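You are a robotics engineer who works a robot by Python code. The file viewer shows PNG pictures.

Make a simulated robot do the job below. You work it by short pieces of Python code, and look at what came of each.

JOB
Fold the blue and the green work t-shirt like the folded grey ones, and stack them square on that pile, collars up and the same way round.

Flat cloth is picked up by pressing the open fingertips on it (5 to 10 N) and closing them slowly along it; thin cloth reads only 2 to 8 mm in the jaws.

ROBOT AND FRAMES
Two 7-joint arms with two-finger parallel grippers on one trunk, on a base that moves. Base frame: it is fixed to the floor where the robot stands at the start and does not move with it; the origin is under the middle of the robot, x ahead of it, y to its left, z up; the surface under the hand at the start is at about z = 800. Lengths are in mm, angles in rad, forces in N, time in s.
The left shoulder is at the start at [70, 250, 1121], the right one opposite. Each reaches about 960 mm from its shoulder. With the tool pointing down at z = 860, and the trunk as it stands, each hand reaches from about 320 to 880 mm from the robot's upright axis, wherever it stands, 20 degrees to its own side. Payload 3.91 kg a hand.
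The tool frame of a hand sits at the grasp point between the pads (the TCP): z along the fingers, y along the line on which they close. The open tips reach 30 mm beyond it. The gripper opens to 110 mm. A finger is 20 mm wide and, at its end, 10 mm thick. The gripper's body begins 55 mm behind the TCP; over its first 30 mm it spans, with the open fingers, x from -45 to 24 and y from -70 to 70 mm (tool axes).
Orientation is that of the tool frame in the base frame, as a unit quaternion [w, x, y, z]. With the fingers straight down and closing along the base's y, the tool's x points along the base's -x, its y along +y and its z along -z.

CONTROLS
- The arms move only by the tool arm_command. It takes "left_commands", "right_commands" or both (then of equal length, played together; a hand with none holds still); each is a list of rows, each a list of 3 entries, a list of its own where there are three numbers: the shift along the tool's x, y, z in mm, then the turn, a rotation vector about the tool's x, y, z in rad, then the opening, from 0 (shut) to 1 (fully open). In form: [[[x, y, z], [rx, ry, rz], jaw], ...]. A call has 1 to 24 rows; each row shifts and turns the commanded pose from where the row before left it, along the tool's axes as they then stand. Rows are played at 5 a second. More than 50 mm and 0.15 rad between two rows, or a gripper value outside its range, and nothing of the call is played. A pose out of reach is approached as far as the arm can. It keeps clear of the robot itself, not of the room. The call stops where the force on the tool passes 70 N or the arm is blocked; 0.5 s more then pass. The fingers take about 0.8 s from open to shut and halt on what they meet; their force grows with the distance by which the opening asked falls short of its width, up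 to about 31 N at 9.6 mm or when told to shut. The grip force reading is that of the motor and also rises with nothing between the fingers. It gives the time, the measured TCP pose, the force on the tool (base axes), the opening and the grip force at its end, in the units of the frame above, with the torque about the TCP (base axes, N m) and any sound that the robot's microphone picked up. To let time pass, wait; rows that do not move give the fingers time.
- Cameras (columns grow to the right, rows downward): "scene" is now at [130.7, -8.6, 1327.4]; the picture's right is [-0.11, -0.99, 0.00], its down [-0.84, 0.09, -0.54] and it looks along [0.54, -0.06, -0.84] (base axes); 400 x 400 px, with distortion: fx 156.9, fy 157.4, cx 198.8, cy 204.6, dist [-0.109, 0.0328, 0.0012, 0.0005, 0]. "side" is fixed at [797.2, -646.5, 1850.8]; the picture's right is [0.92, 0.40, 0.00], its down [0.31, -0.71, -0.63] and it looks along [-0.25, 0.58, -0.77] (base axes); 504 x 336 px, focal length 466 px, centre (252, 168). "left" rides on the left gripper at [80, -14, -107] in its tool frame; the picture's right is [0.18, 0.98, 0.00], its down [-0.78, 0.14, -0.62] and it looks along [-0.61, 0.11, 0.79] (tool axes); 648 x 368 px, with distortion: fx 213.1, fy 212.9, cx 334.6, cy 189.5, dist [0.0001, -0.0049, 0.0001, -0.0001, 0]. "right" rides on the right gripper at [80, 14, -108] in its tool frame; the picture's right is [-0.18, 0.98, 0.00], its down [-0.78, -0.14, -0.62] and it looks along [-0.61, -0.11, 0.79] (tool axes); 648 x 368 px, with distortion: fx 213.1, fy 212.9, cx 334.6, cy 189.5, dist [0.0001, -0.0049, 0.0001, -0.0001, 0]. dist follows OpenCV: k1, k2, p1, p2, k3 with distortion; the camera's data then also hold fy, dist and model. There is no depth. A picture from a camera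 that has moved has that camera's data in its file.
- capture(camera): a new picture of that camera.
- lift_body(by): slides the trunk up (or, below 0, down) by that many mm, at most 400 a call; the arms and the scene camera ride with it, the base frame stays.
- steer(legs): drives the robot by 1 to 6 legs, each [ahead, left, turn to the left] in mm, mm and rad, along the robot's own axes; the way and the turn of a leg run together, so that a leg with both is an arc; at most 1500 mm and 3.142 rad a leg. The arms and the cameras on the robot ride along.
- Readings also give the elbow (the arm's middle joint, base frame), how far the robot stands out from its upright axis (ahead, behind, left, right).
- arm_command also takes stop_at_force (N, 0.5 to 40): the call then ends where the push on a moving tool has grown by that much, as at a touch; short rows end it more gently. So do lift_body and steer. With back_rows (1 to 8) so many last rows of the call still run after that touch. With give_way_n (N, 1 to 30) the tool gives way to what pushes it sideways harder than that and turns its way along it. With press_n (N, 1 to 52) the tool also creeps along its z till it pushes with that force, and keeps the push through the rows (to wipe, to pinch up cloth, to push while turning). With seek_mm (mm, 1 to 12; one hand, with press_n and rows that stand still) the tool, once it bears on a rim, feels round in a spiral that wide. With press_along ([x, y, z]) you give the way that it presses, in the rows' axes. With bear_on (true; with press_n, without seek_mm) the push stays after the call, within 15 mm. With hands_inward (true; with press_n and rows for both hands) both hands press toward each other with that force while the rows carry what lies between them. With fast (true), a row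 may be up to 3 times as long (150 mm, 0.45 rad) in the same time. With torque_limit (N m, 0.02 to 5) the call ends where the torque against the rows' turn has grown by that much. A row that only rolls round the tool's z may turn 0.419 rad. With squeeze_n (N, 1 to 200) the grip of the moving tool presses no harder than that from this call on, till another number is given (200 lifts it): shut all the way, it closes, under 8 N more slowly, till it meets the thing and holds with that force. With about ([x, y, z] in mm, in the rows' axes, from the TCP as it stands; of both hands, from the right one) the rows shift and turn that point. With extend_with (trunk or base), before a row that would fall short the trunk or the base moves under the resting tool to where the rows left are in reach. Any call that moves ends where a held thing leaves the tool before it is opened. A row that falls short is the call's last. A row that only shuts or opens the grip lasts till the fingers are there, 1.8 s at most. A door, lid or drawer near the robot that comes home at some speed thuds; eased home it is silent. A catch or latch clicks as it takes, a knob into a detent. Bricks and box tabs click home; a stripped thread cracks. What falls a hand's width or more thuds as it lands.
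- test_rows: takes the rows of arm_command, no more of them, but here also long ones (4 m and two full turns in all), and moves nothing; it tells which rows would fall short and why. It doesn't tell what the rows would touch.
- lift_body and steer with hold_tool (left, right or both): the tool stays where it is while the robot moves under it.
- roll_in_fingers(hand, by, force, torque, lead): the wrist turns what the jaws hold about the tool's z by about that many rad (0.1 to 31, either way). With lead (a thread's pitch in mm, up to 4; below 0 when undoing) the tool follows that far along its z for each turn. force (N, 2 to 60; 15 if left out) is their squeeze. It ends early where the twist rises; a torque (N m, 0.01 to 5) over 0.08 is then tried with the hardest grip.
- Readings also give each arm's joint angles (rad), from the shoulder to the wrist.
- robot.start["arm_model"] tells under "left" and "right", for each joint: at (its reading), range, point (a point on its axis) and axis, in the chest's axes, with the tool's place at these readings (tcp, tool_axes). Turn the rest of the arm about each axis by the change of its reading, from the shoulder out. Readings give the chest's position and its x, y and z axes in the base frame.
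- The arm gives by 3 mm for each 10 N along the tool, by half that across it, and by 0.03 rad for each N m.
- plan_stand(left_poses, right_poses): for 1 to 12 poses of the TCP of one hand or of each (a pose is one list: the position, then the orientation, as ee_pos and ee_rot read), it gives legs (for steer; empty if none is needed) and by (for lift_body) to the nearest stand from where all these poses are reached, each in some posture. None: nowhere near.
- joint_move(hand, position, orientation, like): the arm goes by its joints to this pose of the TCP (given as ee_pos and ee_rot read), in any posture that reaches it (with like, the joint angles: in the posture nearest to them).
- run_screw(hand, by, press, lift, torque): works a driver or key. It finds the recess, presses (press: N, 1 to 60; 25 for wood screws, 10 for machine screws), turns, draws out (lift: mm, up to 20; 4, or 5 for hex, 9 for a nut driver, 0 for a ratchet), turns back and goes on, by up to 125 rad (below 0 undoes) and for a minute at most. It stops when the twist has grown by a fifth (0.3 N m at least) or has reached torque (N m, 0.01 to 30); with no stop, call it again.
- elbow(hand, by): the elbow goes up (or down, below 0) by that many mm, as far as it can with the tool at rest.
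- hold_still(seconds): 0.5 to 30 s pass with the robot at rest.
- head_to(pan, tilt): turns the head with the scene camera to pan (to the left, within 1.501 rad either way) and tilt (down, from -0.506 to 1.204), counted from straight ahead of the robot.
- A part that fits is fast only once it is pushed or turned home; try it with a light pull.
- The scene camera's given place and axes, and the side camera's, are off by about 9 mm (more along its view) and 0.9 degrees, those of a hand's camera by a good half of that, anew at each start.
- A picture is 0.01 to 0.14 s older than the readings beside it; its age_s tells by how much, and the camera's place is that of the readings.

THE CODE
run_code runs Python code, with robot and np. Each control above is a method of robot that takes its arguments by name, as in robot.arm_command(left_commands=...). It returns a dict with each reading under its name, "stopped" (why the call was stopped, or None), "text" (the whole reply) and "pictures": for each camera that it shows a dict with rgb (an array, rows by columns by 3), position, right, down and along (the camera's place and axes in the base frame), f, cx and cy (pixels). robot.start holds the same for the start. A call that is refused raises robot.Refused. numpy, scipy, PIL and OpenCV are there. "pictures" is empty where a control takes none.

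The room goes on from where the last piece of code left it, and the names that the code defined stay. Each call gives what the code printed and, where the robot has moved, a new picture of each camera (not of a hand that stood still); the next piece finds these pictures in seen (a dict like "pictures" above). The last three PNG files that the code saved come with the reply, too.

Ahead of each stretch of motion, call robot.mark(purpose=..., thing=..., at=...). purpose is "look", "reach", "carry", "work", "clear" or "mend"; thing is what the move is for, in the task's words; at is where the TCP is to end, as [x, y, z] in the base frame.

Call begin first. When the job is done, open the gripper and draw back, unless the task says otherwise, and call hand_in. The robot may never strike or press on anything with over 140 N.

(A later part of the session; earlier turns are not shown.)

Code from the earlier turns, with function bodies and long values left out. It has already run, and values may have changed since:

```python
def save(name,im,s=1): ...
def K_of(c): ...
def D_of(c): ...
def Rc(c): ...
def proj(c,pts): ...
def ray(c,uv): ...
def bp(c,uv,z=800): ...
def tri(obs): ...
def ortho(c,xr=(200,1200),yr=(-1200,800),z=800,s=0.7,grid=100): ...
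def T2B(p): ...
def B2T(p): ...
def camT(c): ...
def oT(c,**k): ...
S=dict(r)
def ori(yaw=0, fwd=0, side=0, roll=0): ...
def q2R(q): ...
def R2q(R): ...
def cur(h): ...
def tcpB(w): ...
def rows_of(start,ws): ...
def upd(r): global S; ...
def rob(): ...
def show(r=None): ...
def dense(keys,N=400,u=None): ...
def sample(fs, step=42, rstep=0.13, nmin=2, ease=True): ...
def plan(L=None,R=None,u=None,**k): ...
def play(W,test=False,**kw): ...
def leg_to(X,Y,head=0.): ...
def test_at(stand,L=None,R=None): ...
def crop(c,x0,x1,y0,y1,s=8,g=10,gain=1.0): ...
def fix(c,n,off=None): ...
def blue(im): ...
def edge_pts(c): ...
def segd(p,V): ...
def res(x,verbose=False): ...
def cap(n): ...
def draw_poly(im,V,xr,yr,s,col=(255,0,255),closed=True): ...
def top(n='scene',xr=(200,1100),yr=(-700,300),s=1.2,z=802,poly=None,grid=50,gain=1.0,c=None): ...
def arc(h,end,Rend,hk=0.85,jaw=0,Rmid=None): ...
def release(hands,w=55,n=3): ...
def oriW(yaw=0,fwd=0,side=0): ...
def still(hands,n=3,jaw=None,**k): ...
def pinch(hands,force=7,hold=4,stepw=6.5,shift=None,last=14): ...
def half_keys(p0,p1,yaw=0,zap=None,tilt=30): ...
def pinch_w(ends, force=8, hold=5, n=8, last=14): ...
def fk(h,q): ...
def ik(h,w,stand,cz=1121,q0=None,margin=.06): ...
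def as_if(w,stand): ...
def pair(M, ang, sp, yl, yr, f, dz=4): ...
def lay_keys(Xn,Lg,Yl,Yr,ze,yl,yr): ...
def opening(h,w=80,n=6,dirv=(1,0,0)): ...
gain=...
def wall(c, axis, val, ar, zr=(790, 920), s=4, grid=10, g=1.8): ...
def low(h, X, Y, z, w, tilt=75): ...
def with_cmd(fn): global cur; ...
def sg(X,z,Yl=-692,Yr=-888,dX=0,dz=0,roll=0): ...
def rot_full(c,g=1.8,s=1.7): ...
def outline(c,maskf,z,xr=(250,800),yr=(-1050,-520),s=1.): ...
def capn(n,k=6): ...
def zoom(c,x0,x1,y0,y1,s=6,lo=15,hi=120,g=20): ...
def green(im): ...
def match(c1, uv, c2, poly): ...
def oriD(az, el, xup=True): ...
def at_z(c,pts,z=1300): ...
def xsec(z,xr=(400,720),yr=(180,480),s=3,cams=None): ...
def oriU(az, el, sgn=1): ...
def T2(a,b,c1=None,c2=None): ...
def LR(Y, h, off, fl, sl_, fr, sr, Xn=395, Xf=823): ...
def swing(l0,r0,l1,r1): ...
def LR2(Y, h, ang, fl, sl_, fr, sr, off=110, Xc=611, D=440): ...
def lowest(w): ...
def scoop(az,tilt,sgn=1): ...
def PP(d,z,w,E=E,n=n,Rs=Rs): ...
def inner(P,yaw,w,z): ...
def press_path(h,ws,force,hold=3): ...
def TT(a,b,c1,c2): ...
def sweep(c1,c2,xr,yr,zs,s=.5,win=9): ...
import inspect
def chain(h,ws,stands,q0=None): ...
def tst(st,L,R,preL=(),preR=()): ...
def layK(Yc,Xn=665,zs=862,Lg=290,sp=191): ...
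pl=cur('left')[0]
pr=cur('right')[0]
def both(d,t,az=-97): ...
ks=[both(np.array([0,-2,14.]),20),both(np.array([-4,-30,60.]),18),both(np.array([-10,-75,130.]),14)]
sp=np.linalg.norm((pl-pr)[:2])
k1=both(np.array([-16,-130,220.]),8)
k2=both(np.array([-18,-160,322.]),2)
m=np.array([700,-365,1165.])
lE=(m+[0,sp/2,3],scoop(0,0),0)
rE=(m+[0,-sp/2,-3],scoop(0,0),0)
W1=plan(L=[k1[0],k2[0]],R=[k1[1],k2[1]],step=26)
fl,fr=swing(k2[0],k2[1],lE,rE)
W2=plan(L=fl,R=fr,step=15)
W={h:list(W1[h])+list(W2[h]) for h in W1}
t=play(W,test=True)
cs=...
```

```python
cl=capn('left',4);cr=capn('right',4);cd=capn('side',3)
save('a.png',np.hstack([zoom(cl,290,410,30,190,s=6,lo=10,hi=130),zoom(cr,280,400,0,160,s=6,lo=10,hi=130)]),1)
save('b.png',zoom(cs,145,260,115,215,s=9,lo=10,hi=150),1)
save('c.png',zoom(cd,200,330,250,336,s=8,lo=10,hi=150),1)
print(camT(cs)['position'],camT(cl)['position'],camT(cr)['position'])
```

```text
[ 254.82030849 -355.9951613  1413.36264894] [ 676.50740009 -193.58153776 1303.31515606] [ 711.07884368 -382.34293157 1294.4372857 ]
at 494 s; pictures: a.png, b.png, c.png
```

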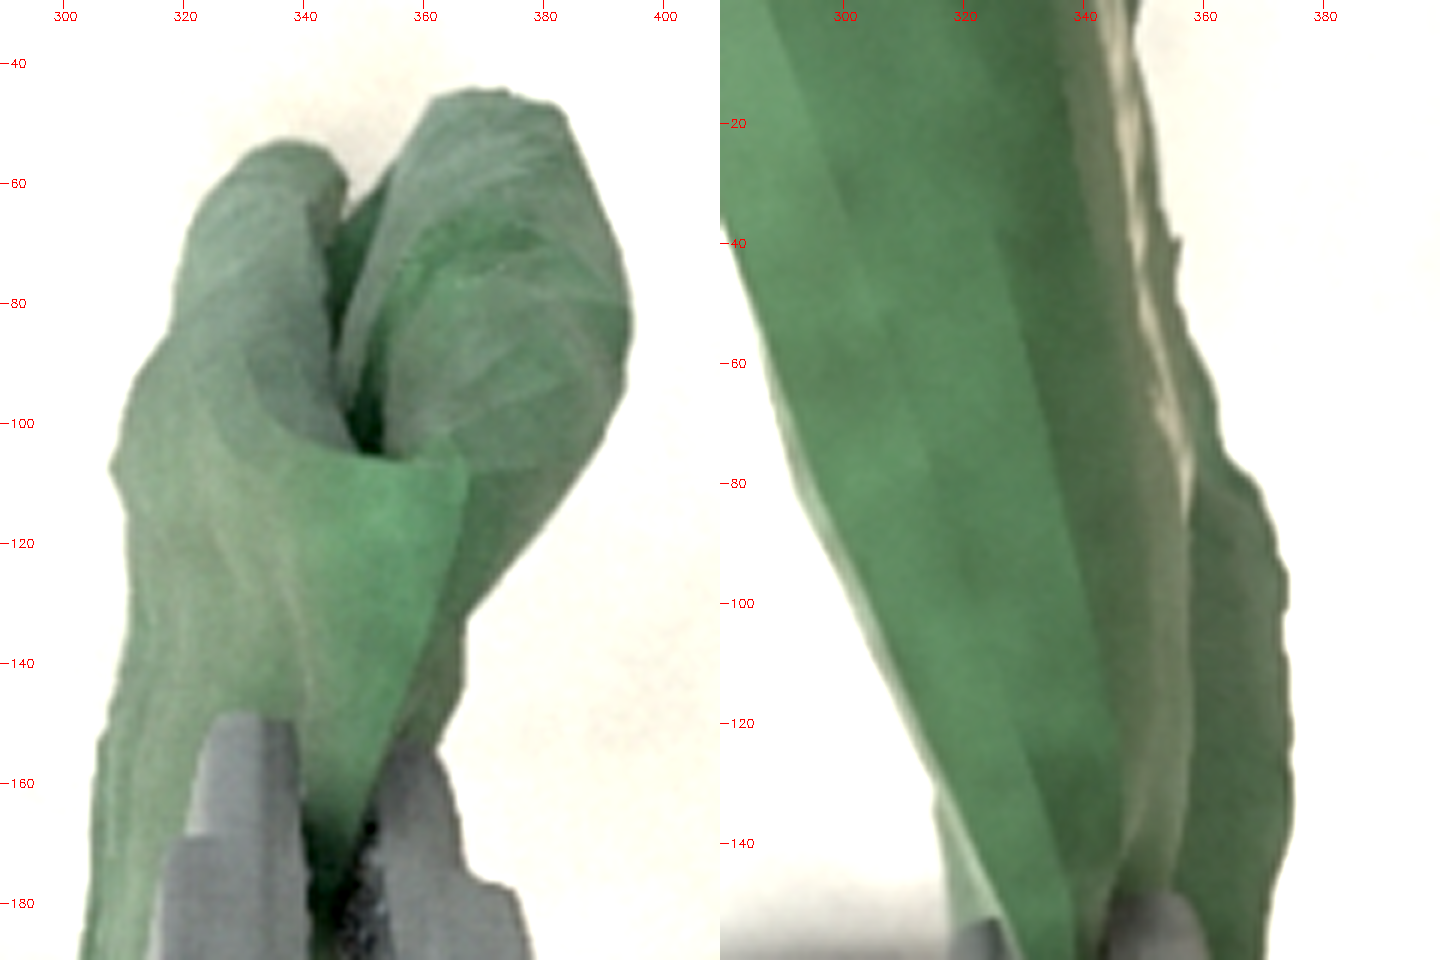

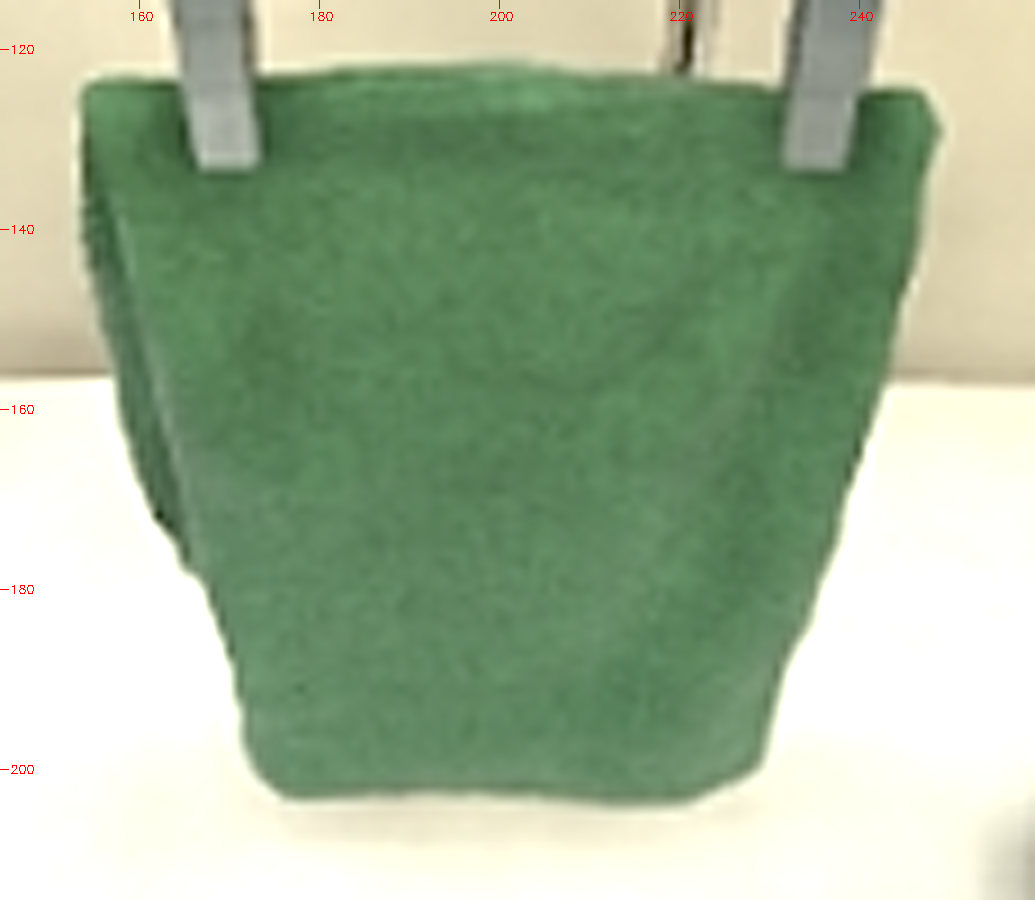

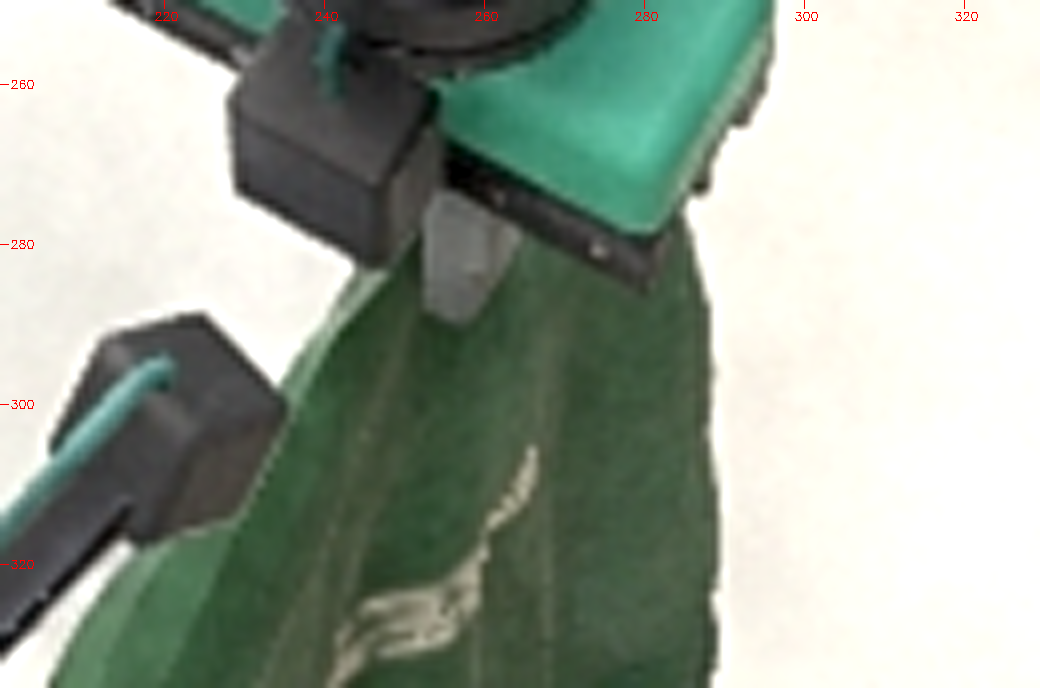

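```python
c=camT(cl)
for uv in[(308,108),(311,130),(304,180),(318,80),(335,53),(372,44),(395,82)]:
    print(uv,[np.round(bp(c,np.array(uv,float),z)[:2]).tolist() for z in(1100,1000,900,850)])
Ls,Rs=layK(-785,Xn=675,Lg=305)
for st in[(-60,-785,0,1290),(-60,-830,0,1290),(-30,-830,0,1290),(0,-830,0,1290),(-30,-800,0,1260),(0,-800,0,1260),(-60,-785,0,1260)]:
    tst(st,Ls,Rs)
```

```text
(308, 108) [[667.0, -256.0], [663.0, -287.0], [658.0, -318.0], [656.0, -334.0]]
(311, 130) [[673.0, -277.0], [671.0, -318.0], [669.0, -359.0], [668.0, -379.0]]
(304, 180) [[672.0, -338.0], [670.0, -409.0], [667.0, -480.0], [666.0, -516.0]]
(318, 80) [[673.0, -231.0], [672.0, -250.0], [670.0, -269.0], [669.0, -278.0]]
(335, 53) [[684.0, -209.0], [688.0, -217.0], [691.0, -225.0], [693.0, -229.0]]
(372, 44) [[712.0, -198.0], [729.0, -200.0], [746.0, -202.0], [755.0, -203.0]]
(395, 82) [[739.0, -221.0], [770.0, -234.0], [801.0, -247.0], [817.0, -254.0]]
Traceback (most recent call last):
  File "code151", line 2, in tst
    W=plan(L=list(preL)+[as_if(w,st) for w in L],R=list(preR)+[as_if(w,st) for w in R]);print(st,end=' ');return play(W,test=True)
  File "code5", line 57, in plan
    return dict(zip([h for h,_ in hs],sample(fs,**k)))
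                                      ~~~~~~^^^^^^^^
  File "code5", line 45, in sample
    W=[f(s) for s in ss];pp=np.array([w[0]-30*w[1][:,2] for w in W]);Rs=Rot.from_matrix(np.array([w[1] for w in W]))
       ~^^^
  File "code5", line 40, in <lambda>
    return lambda s:(f(s),sl(float(np.clip(s,0,1))).as_matrix(),float(np.interp(s,u,js)))
                          ~~^^^^^^^^^^^^^^^^^^^^^^^
ValueError: Interpolation times must be within the range [0.0, 0.9999999999999999], both inclusive.
at 494 s; pictures: none, as the robot has not moved
```

```python
src=inspect.getsource(dense);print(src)
exec(src.replace("float(np.clip(s,0,1))","float(np.clip(s,u[0],u[-1]))"))
for st in[(-60,-785,0,1290),(-60,-830,0,1290),(-30,-830,0,1290),(0,-830,0,1290),(-30,-800,0,1260),(0,-800,0,1260),(-60,-785,0,1260)]:
    tst(st,Ls,Rs)
```

```text
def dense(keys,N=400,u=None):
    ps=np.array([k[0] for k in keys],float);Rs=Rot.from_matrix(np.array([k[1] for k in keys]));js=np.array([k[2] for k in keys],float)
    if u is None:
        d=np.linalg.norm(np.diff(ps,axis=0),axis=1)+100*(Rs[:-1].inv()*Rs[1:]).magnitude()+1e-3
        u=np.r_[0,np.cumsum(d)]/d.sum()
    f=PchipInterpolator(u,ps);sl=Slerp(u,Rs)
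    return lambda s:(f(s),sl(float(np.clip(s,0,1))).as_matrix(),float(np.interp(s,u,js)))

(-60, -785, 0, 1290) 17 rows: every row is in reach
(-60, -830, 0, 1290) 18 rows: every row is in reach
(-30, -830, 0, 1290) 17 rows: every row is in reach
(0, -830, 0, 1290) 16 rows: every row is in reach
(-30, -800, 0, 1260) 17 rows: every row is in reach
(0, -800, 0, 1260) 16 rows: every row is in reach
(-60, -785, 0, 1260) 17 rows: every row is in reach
at 494 s; pictures: scene, side
```

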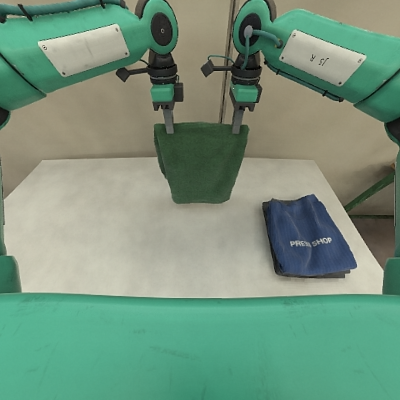

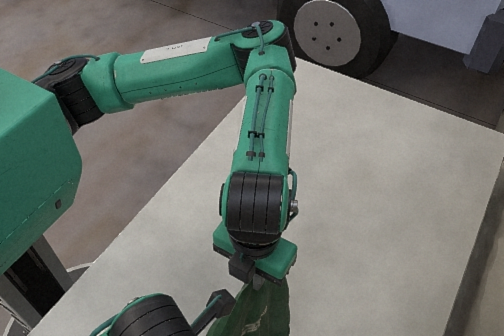

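```python
save('a.png',np.hstack([top(c=cr,xr=(-500,700),yr=(-1900,-300),s=.45,z=0,gain=1.6,grid=200),top(c=cl,xr=(-500,700),yr=(-1900,-300),s=.45,z=0,gain=1.6,grid=200)]),1)
save('b.png',np.hstack([top(c=cs,xr=(300,760),yr=(-1000,-580),s=1.7,z=840,gain=1.8,grid=20),top(c=cs,xr=(300,760),yr=(-1000,-580),s=1.7,z=862,gain=1.8,grid=20)]),1)
save('c.png',zoom(cs,255,365,188,285,s=9,lo=5,hi=130),1)
print(outline(cs,blue,862))
```

```text
{'centre': array([ 515., -769.]), 'centroid': array([ 504., -777.], dtype=float32), 'size': array([336., 306.]), 'ang': 4.5, 'fill': 0.866}
at 494 s; pictures: a.png, b.png, c.png
```

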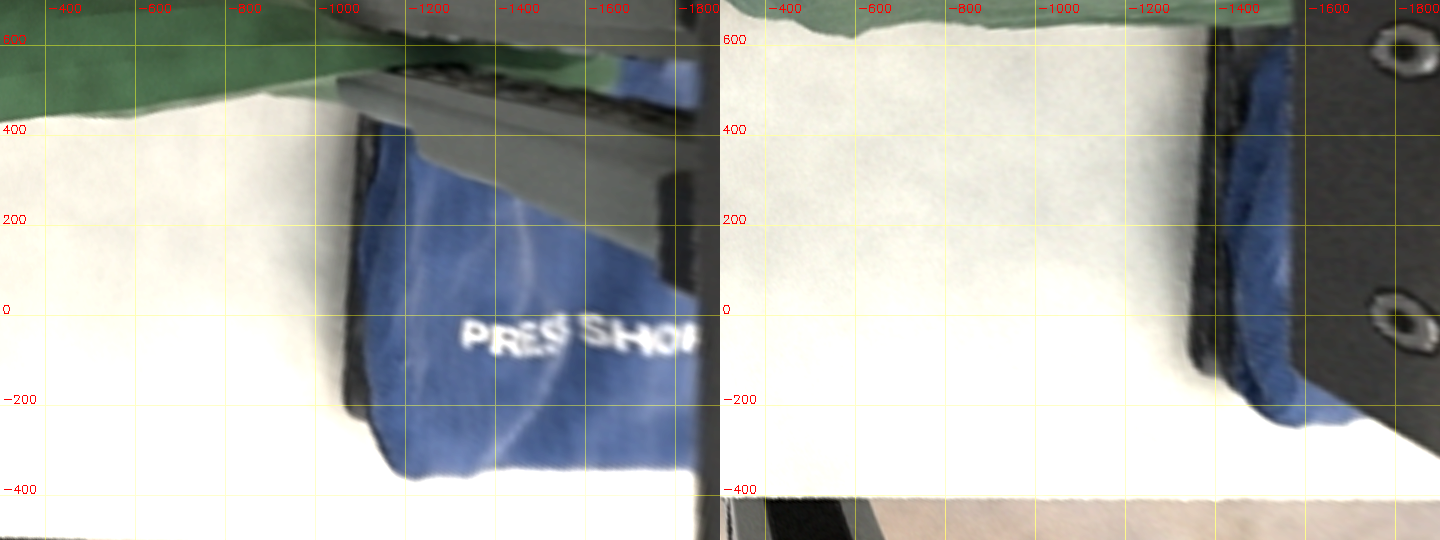

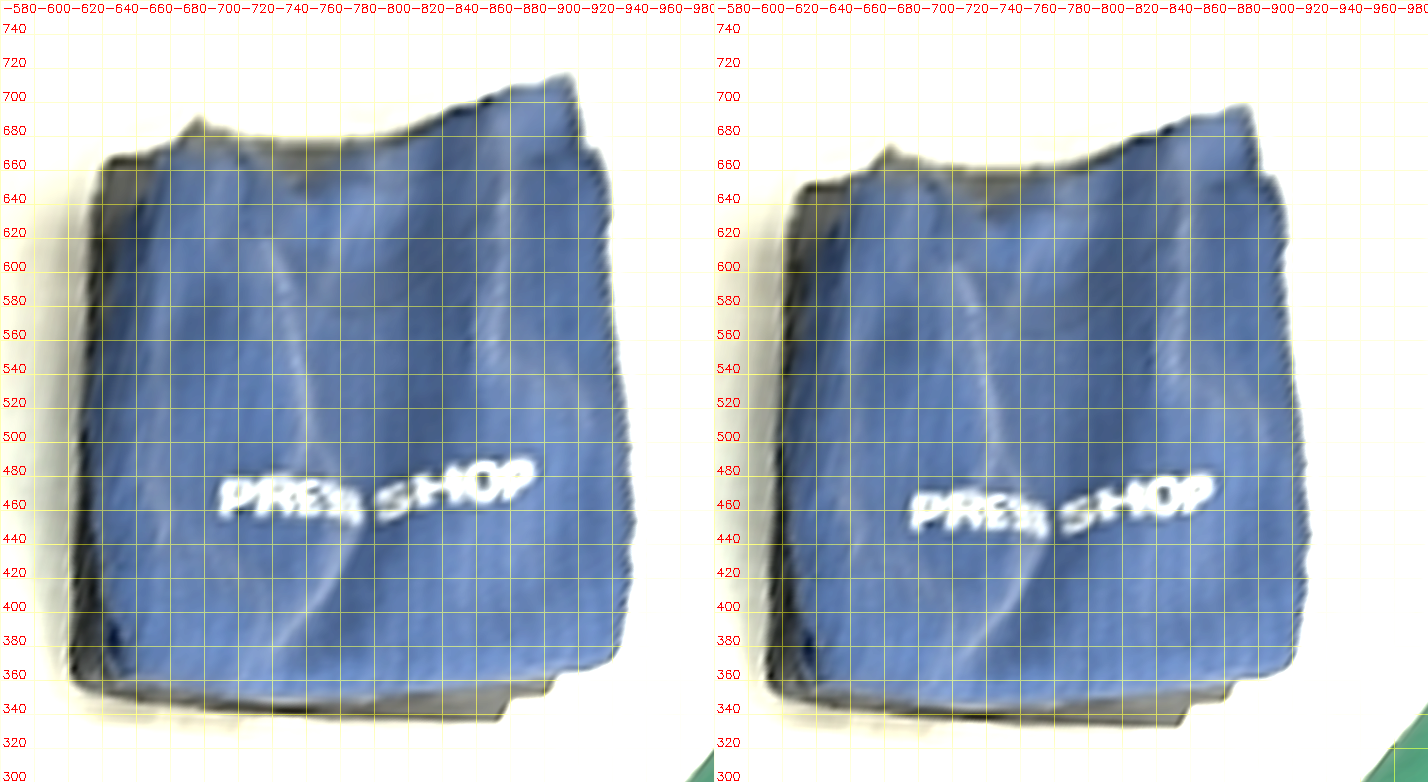

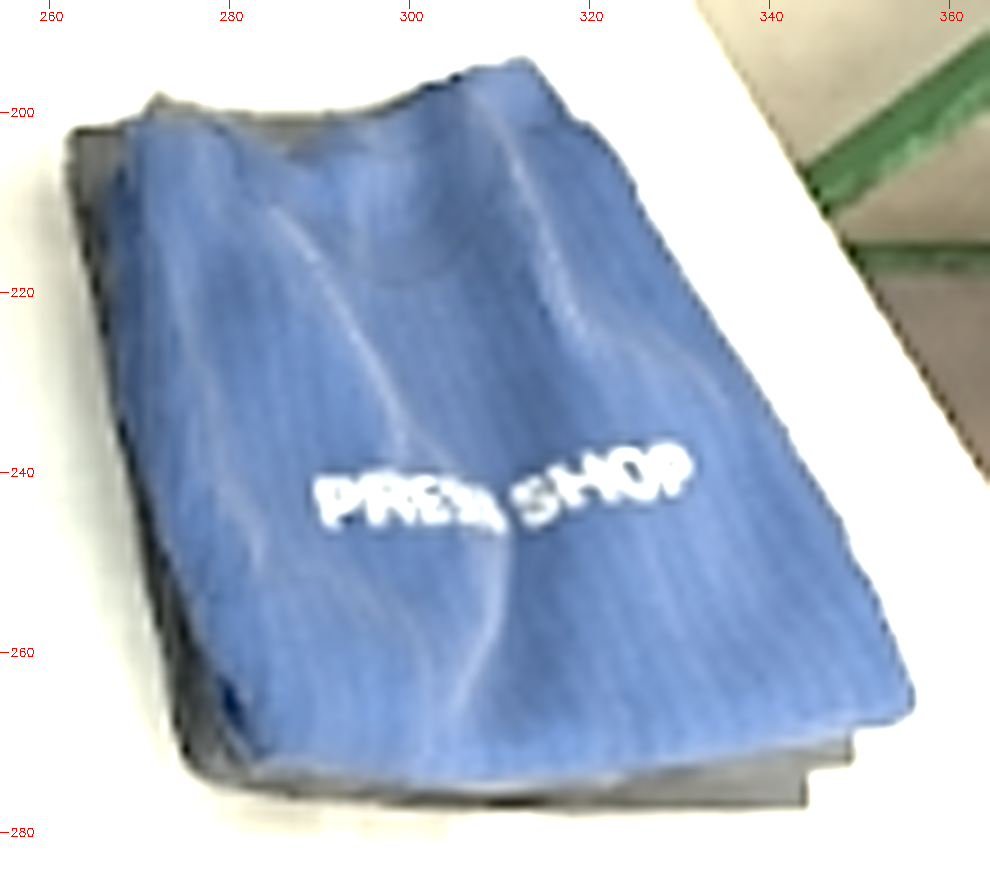

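```python
save('a.png',zoom(cr,0,260,100,368,s=3.5,lo=10,hi=200),1)
for uv in[(80,168),(30,200),(125,325),(160,297),(148,285)]: print(uv,np.round(bp(camT(cr),np.array(uv,float),0)))
for uv in[(105,250),(38,242),(50,325)]: print('L',uv,np.round(bp(camT(cl),np.array(uv,float),0)))
save('b.png',top(c=cr,xr=(-2000,0),yr=(-3500,-300),s=.3,z=0,gain=1.6,grid=250),1)
```

```text
(80, 168) [-1228.  -833.     0.]
(30, 200) [-1925. -1007.     0.]
(125, 325) [-3128. -3352.     0.]
(160, 297) [-1967. -2646.     0.]
(148, 285) [-1905. -2357.     0.]
L (105, 250) [-1149. -2262.     0.]
L (38, 242) [-1724. -2245.     0.]
L (50, 325) [-2787. -4360.     0.]
at 494 s; pictures: a.png, b.png
```

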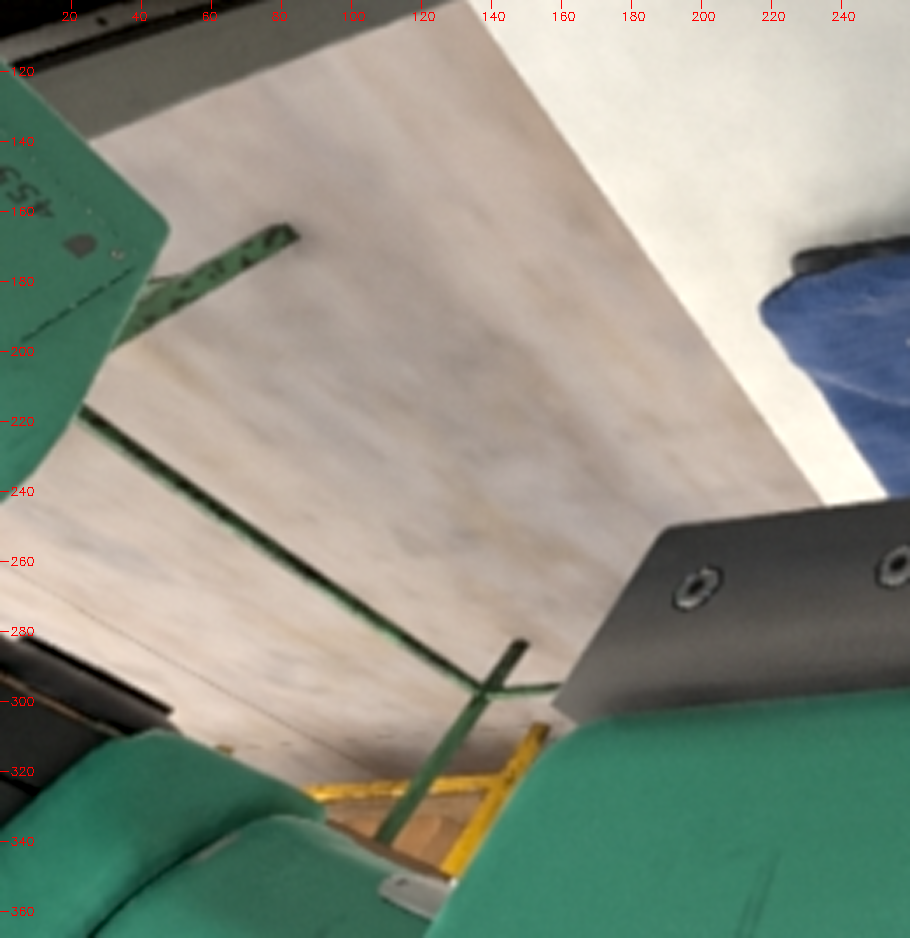

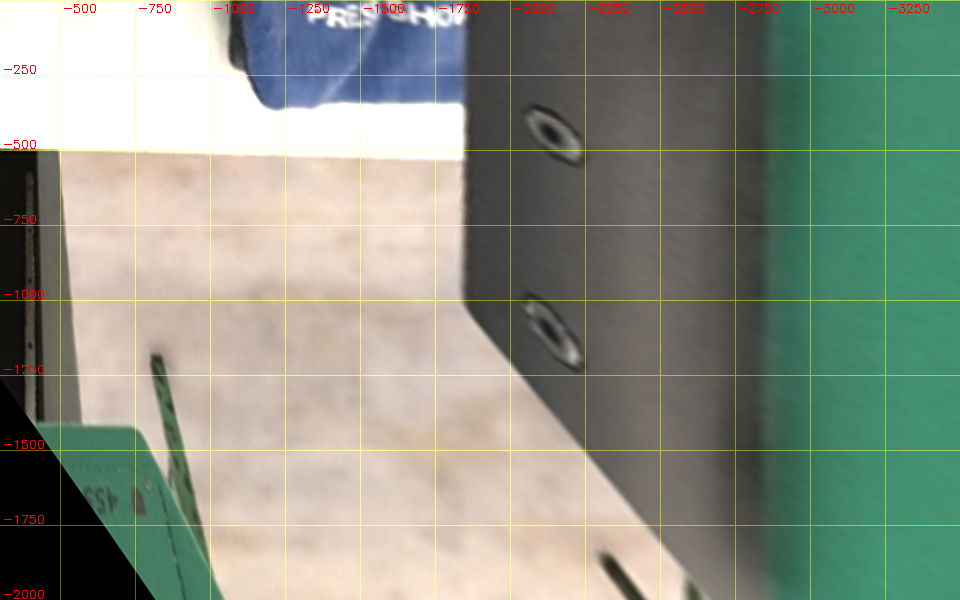

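```python
r=upd(robot.lift_body(by=75));show(r)
r=upd(robot.steer(legs=[leg_to(-15,-792,-0.009)]));show(r)
cs=capn('scene',3);cl=capn('left',2);cr=capn('right',2)
save('a.png',zoom(cs,135,265,110,270,s=6,lo=5,hi=150),1)
save('b.png',np.hstack([top(c=cs,xr=(300,760),yr=(-1000,-580),s=1.7,z=840,gain=1.8,grid=20),top(c=cs,xr=(300,760),yr=(-1000,-580),s=1.7,z=862,gain=1.8,grid=20)]),1)
```

```text
left tip [ 699.7 -269.6 1242. ] z-axis [-0.    0.01 -1.  ] w 7.0 gf 22.0 F [0.2, -1.3, -0.4]
right tip [ 700.8 -461.4 1235.6] z-axis [-0.  0. -1.] w 7.0 gf 21.8 F [0.4, 0.6, -0.7]
t 495.7 stopped None robot [ 1.09444e+02 -3.56030e+02 -9.00000e-03] chest z 1280.5
left tip [ 576.6 -710.1 1243.1] z-axis [-0.    0.01 -1.  ] w 7.0 gf 21.9 F [0.7, -1.1, -0.6]
right tip [ 577.4 -901.8 1236.5] z-axis [-0.  0. -1.] w 7.0 gf 21.6 F [0.4, 0.8, -0.6]
t 499.2 stopped None robot [-1.10700e+01 -7.94616e+02 -1.00000e-03] chest z 1280.3
at 500 s; pictures: scene, right, left, side, a.png, b.png
```

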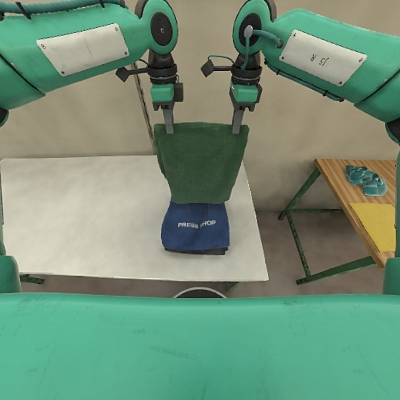

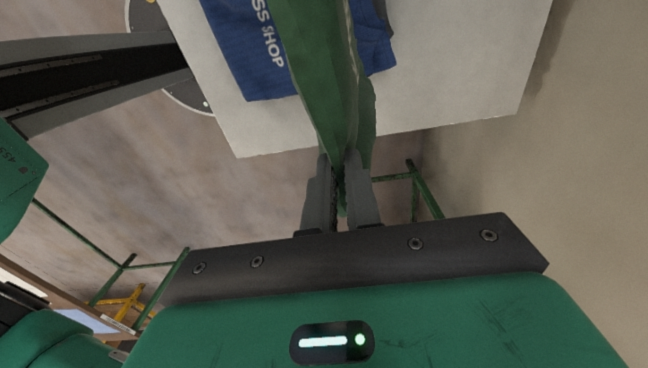

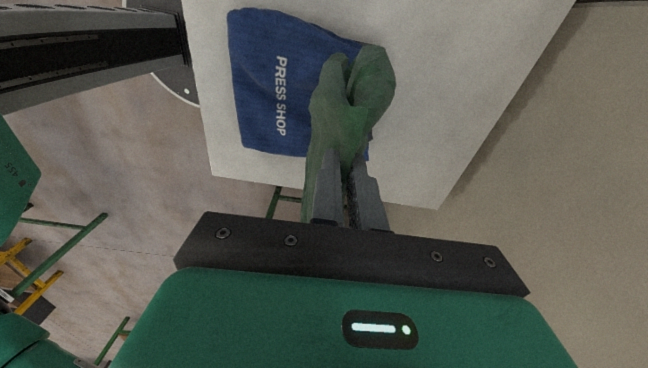

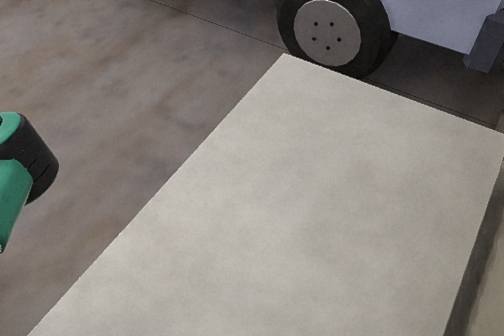

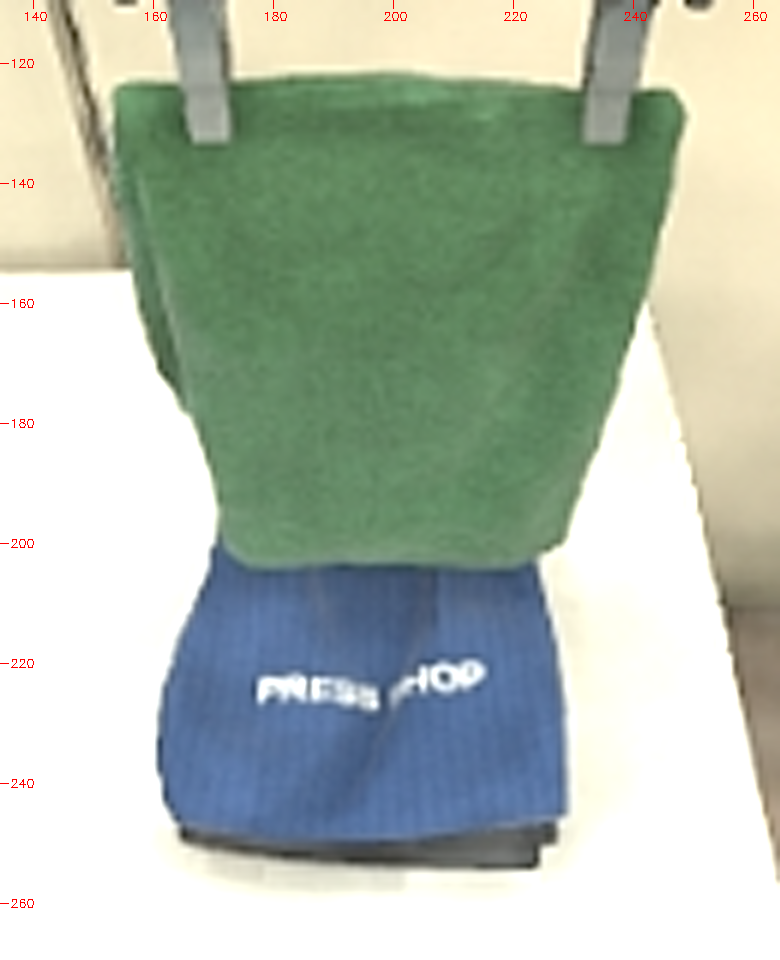

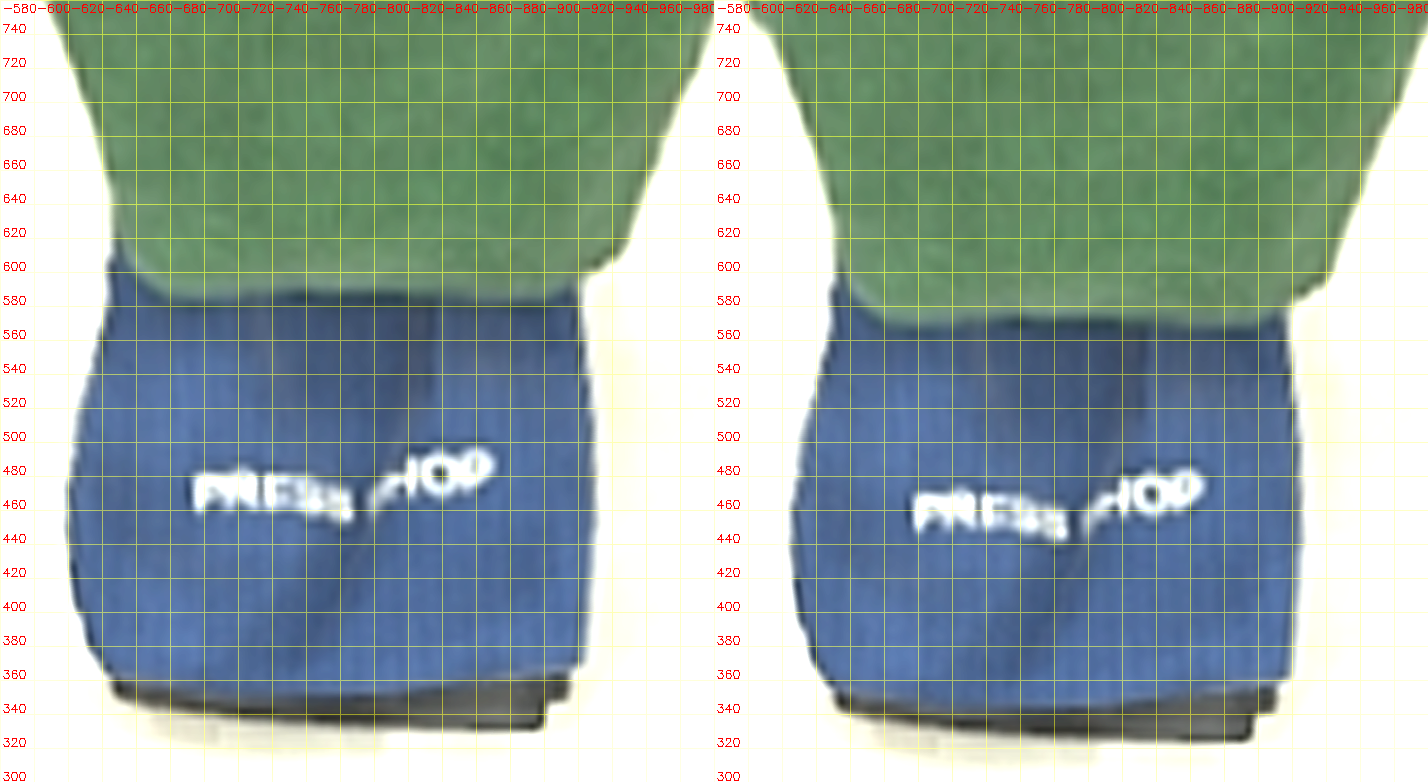

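```python
cs_a=cs;pa=(cur('left')[0]+cur('right')[0])/2
Yc=-785
def pr2(X,z,t,Y=None,j=0):
    Y=Yc if Y is None else Y
    return ((X,Y+sp/2,z+2.5),scoop(0,t),j),((X,Y-sp/2,z-2.5),scoop(0,t),j)
k=[pr2(660,1228,0,-792),pr2(702,1203,0)]
W=plan(L=[a[0] for a in k],R=[a[1] for a in k],step=16)
t=play(W,test=True)
if 'short' not in t['text']:
    r=play(W);show(r)
    cs=capn('scene',3);cl=capn('left',3);cr=capn('right',3)
    save('a.png',zoom(cs,145,255,110,260,s=7,lo=5,hi=150),1)
    save('b.png',np.hstack([top(c=cl,xr=(300,800),yr=(-1000,-580),s=1.6,z=852,gain=1.8,grid=20),top(c=cr,xr=(300,800),yr=(-1000,-580),s=1.6,z=852,gain=1.8,grid=20)]),1)
```

```text
10 rows: every row is in reach
left tip [ 702.2 -689.3 1205.4] z-axis [ 0.  0. -1.] w 7.0 gf 21.5 F [0.7, -1.1, -0.4]
right tip [ 702.3 -879.9 1200.5] z-axis [-0.  0. -1.] w 7.0 gf 21.0 F [0.2, 0.7, -0.7]
t 503.6 stopped None robot [-1.10700e+01 -7.94616e+02 -1.00000e-03] chest z 1280.3
at 505 s; pictures: scene, right, left, side, a.png, b.png
```

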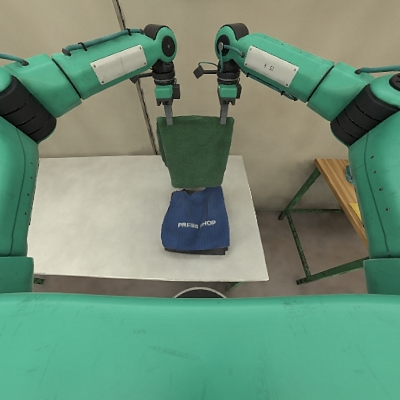

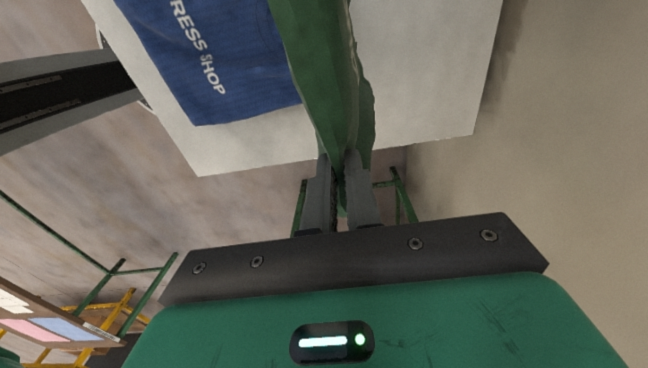

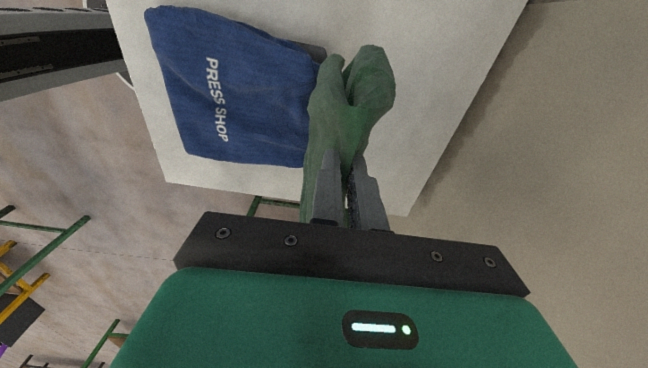

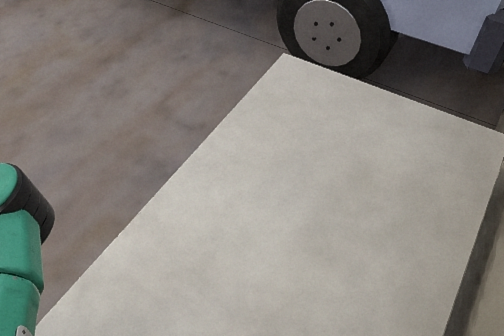

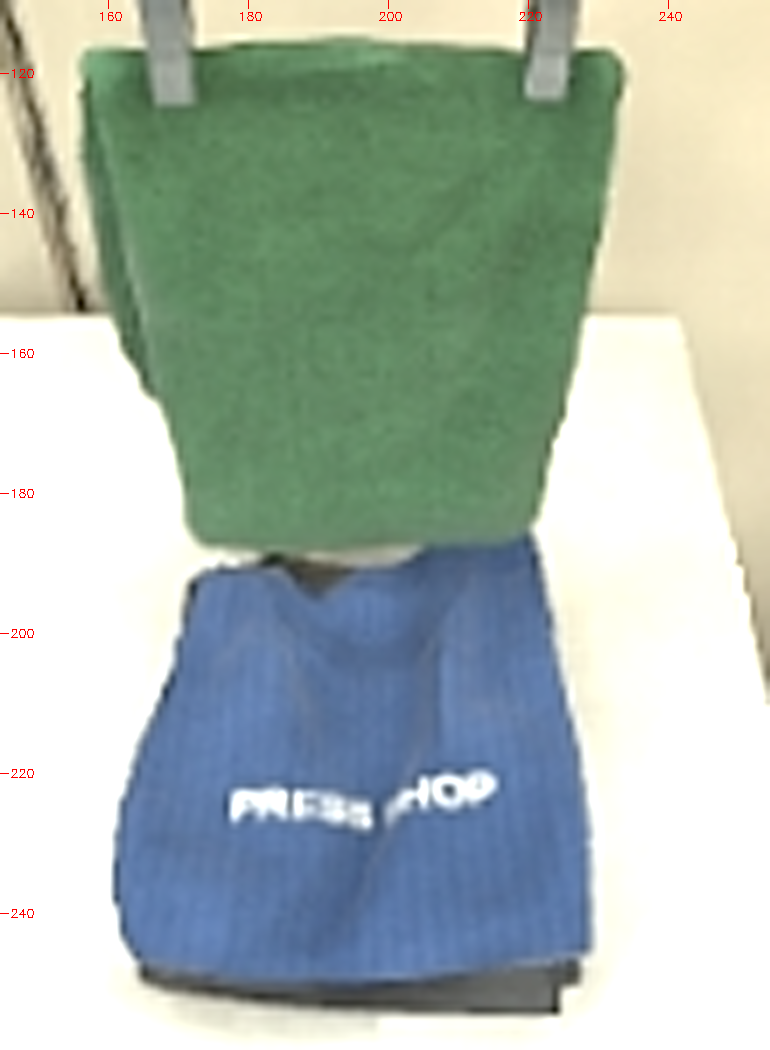

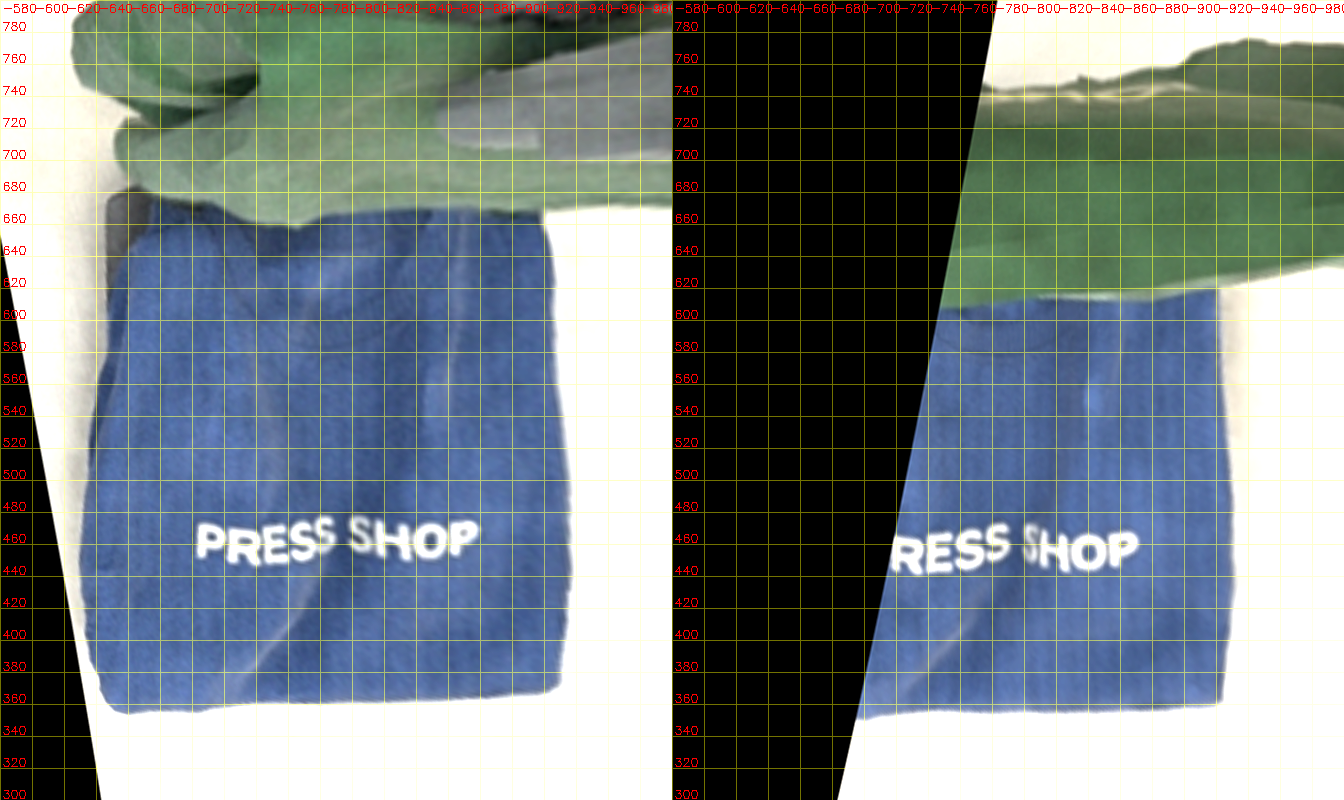

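```python
pb=(cur('left')[0]+cur('right')[0])/2
def lowedge(c,u,v0,v1):
    im=c.get('f32',c['rgb'].astype(float));col=im[v0:v1,u-1:u+2].mean(1);g=col[:,1]-.5*(col[:,0]+col[:,2]);g=g/col.sum(1)
    th=(g[:3].mean()+g[-2:].mean())/2
    i=np.where(g>th)[0].max();return v0+i+(g[i]-th)/(g[i]-g[i+1])
for ua,ub in[(180,177),(190,186),(200,196),(210,205),(218,213)]:
    va=lowedge(cs_a,ua,196,209);vb=lowedge(cs,ub,180,191)
    A=camT(cs_a);B=camT(cs);da=ray(A,np.array([ua,va]));db=ray(B,np.array([ub,vb]))
    oa=A['position']-pa;ob=B['position']-pb
    s=np.linalg.solve(np.c_[da[[0,2]],-db[[0,2]]],(ob-oa)[[0,2]])
    print(round(va,1),round(vb,1),np.round(oa+da*s[0]),'| at dx=-35:',np.round(oa+da*(-35-oa[0])/da[0]),np.round(ob+db*(-35-ob[0])/db[0]))
for uv in[(168,124.3),(222.5,124)]: 
    d=ray(B,np.array(uv));print('tip seen',np.round(B['position']+d*(688-B['position'][0])/d[0]))
print(TT((151,6),(165,246),cl,cs))
```

```text
204.1 187.4 [ -66.   92. -293.] | at dx=-35: [ -35.   99. -337.] [ -35.  105. -329.]
203.1 187.4 [ -37.   52. -327.] | at dx=-35: [ -35.   53. -329.] [ -35.   58. -329.]
203.5 187.4 [ -47.    8. -316.] | at dx=-35: [ -35.    7. -333.] [ -35.    6. -330.]
203.8 187.1 [ -65.  -35. -293.] | at dx=-35: [ -35.  -38. -336.] [ -35.  -40. -327.]
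204.0 186.8 [ -76.  -66. -279.] | at dx=-35: [ -35.  -75. -337.] [ -35.  -81. -325.]
tip seen [ 688. -682. 1201.]
tip seen [ 688. -880. 1200.]
(array([ 366., -644.,  841.]), [3.5, 3.5])
at 505 s; pictures: none, as the robot has not moved
```

```python
k=[pr2(699,1184,0),pr2(689,1169,1),pr2(665,1149,3),pr2(626,1124,7),pr2(586,1095,11),pr2(528,1042,18)]
W=plan(L=[a[0] for a in k],R=[a[1] for a in k],step=14)
t=play(W,test=True)
if 'short' not in t['text']:
    r=play(W);show(r)
    cs=capn('scene',3);cl=capn('left',3);cr=capn('right',3)
    save('a.png',zoom(cs,145,255,140,265,s=7,lo=5,hi=150),1)
    save('b.png',np.hstack([top(c=cl,xr=(300,800),yr=(-1000,-580),s=1.6,z=865,gain=1.8,grid=20),top(c=cr,xr=(300,800),yr=(-1000,-580),s=1.6,z=865,gain=1.8,grid=20)]),1)
```

```text
19 rows: every row is in reach
left tip [ 527.  -689.6 1045.3] z-axis [ 0.31 -0.01 -0.95] w 6.8 gf 21.6 F [1.1, -1.2, 0.0]
right tip [ 527.4 -881.3 1039.8] z-axis [ 0.31 -0.01 -0.95] w 6.8 gf 21.3 F [0.4, 0.5, -0.5]
t 509.9 stopped None robot [-1.10700e+01 -7.94616e+02 -1.00000e-03] chest z 1281.5
at 511 s; pictures: scene, right, left, side, a.png, b.png
```

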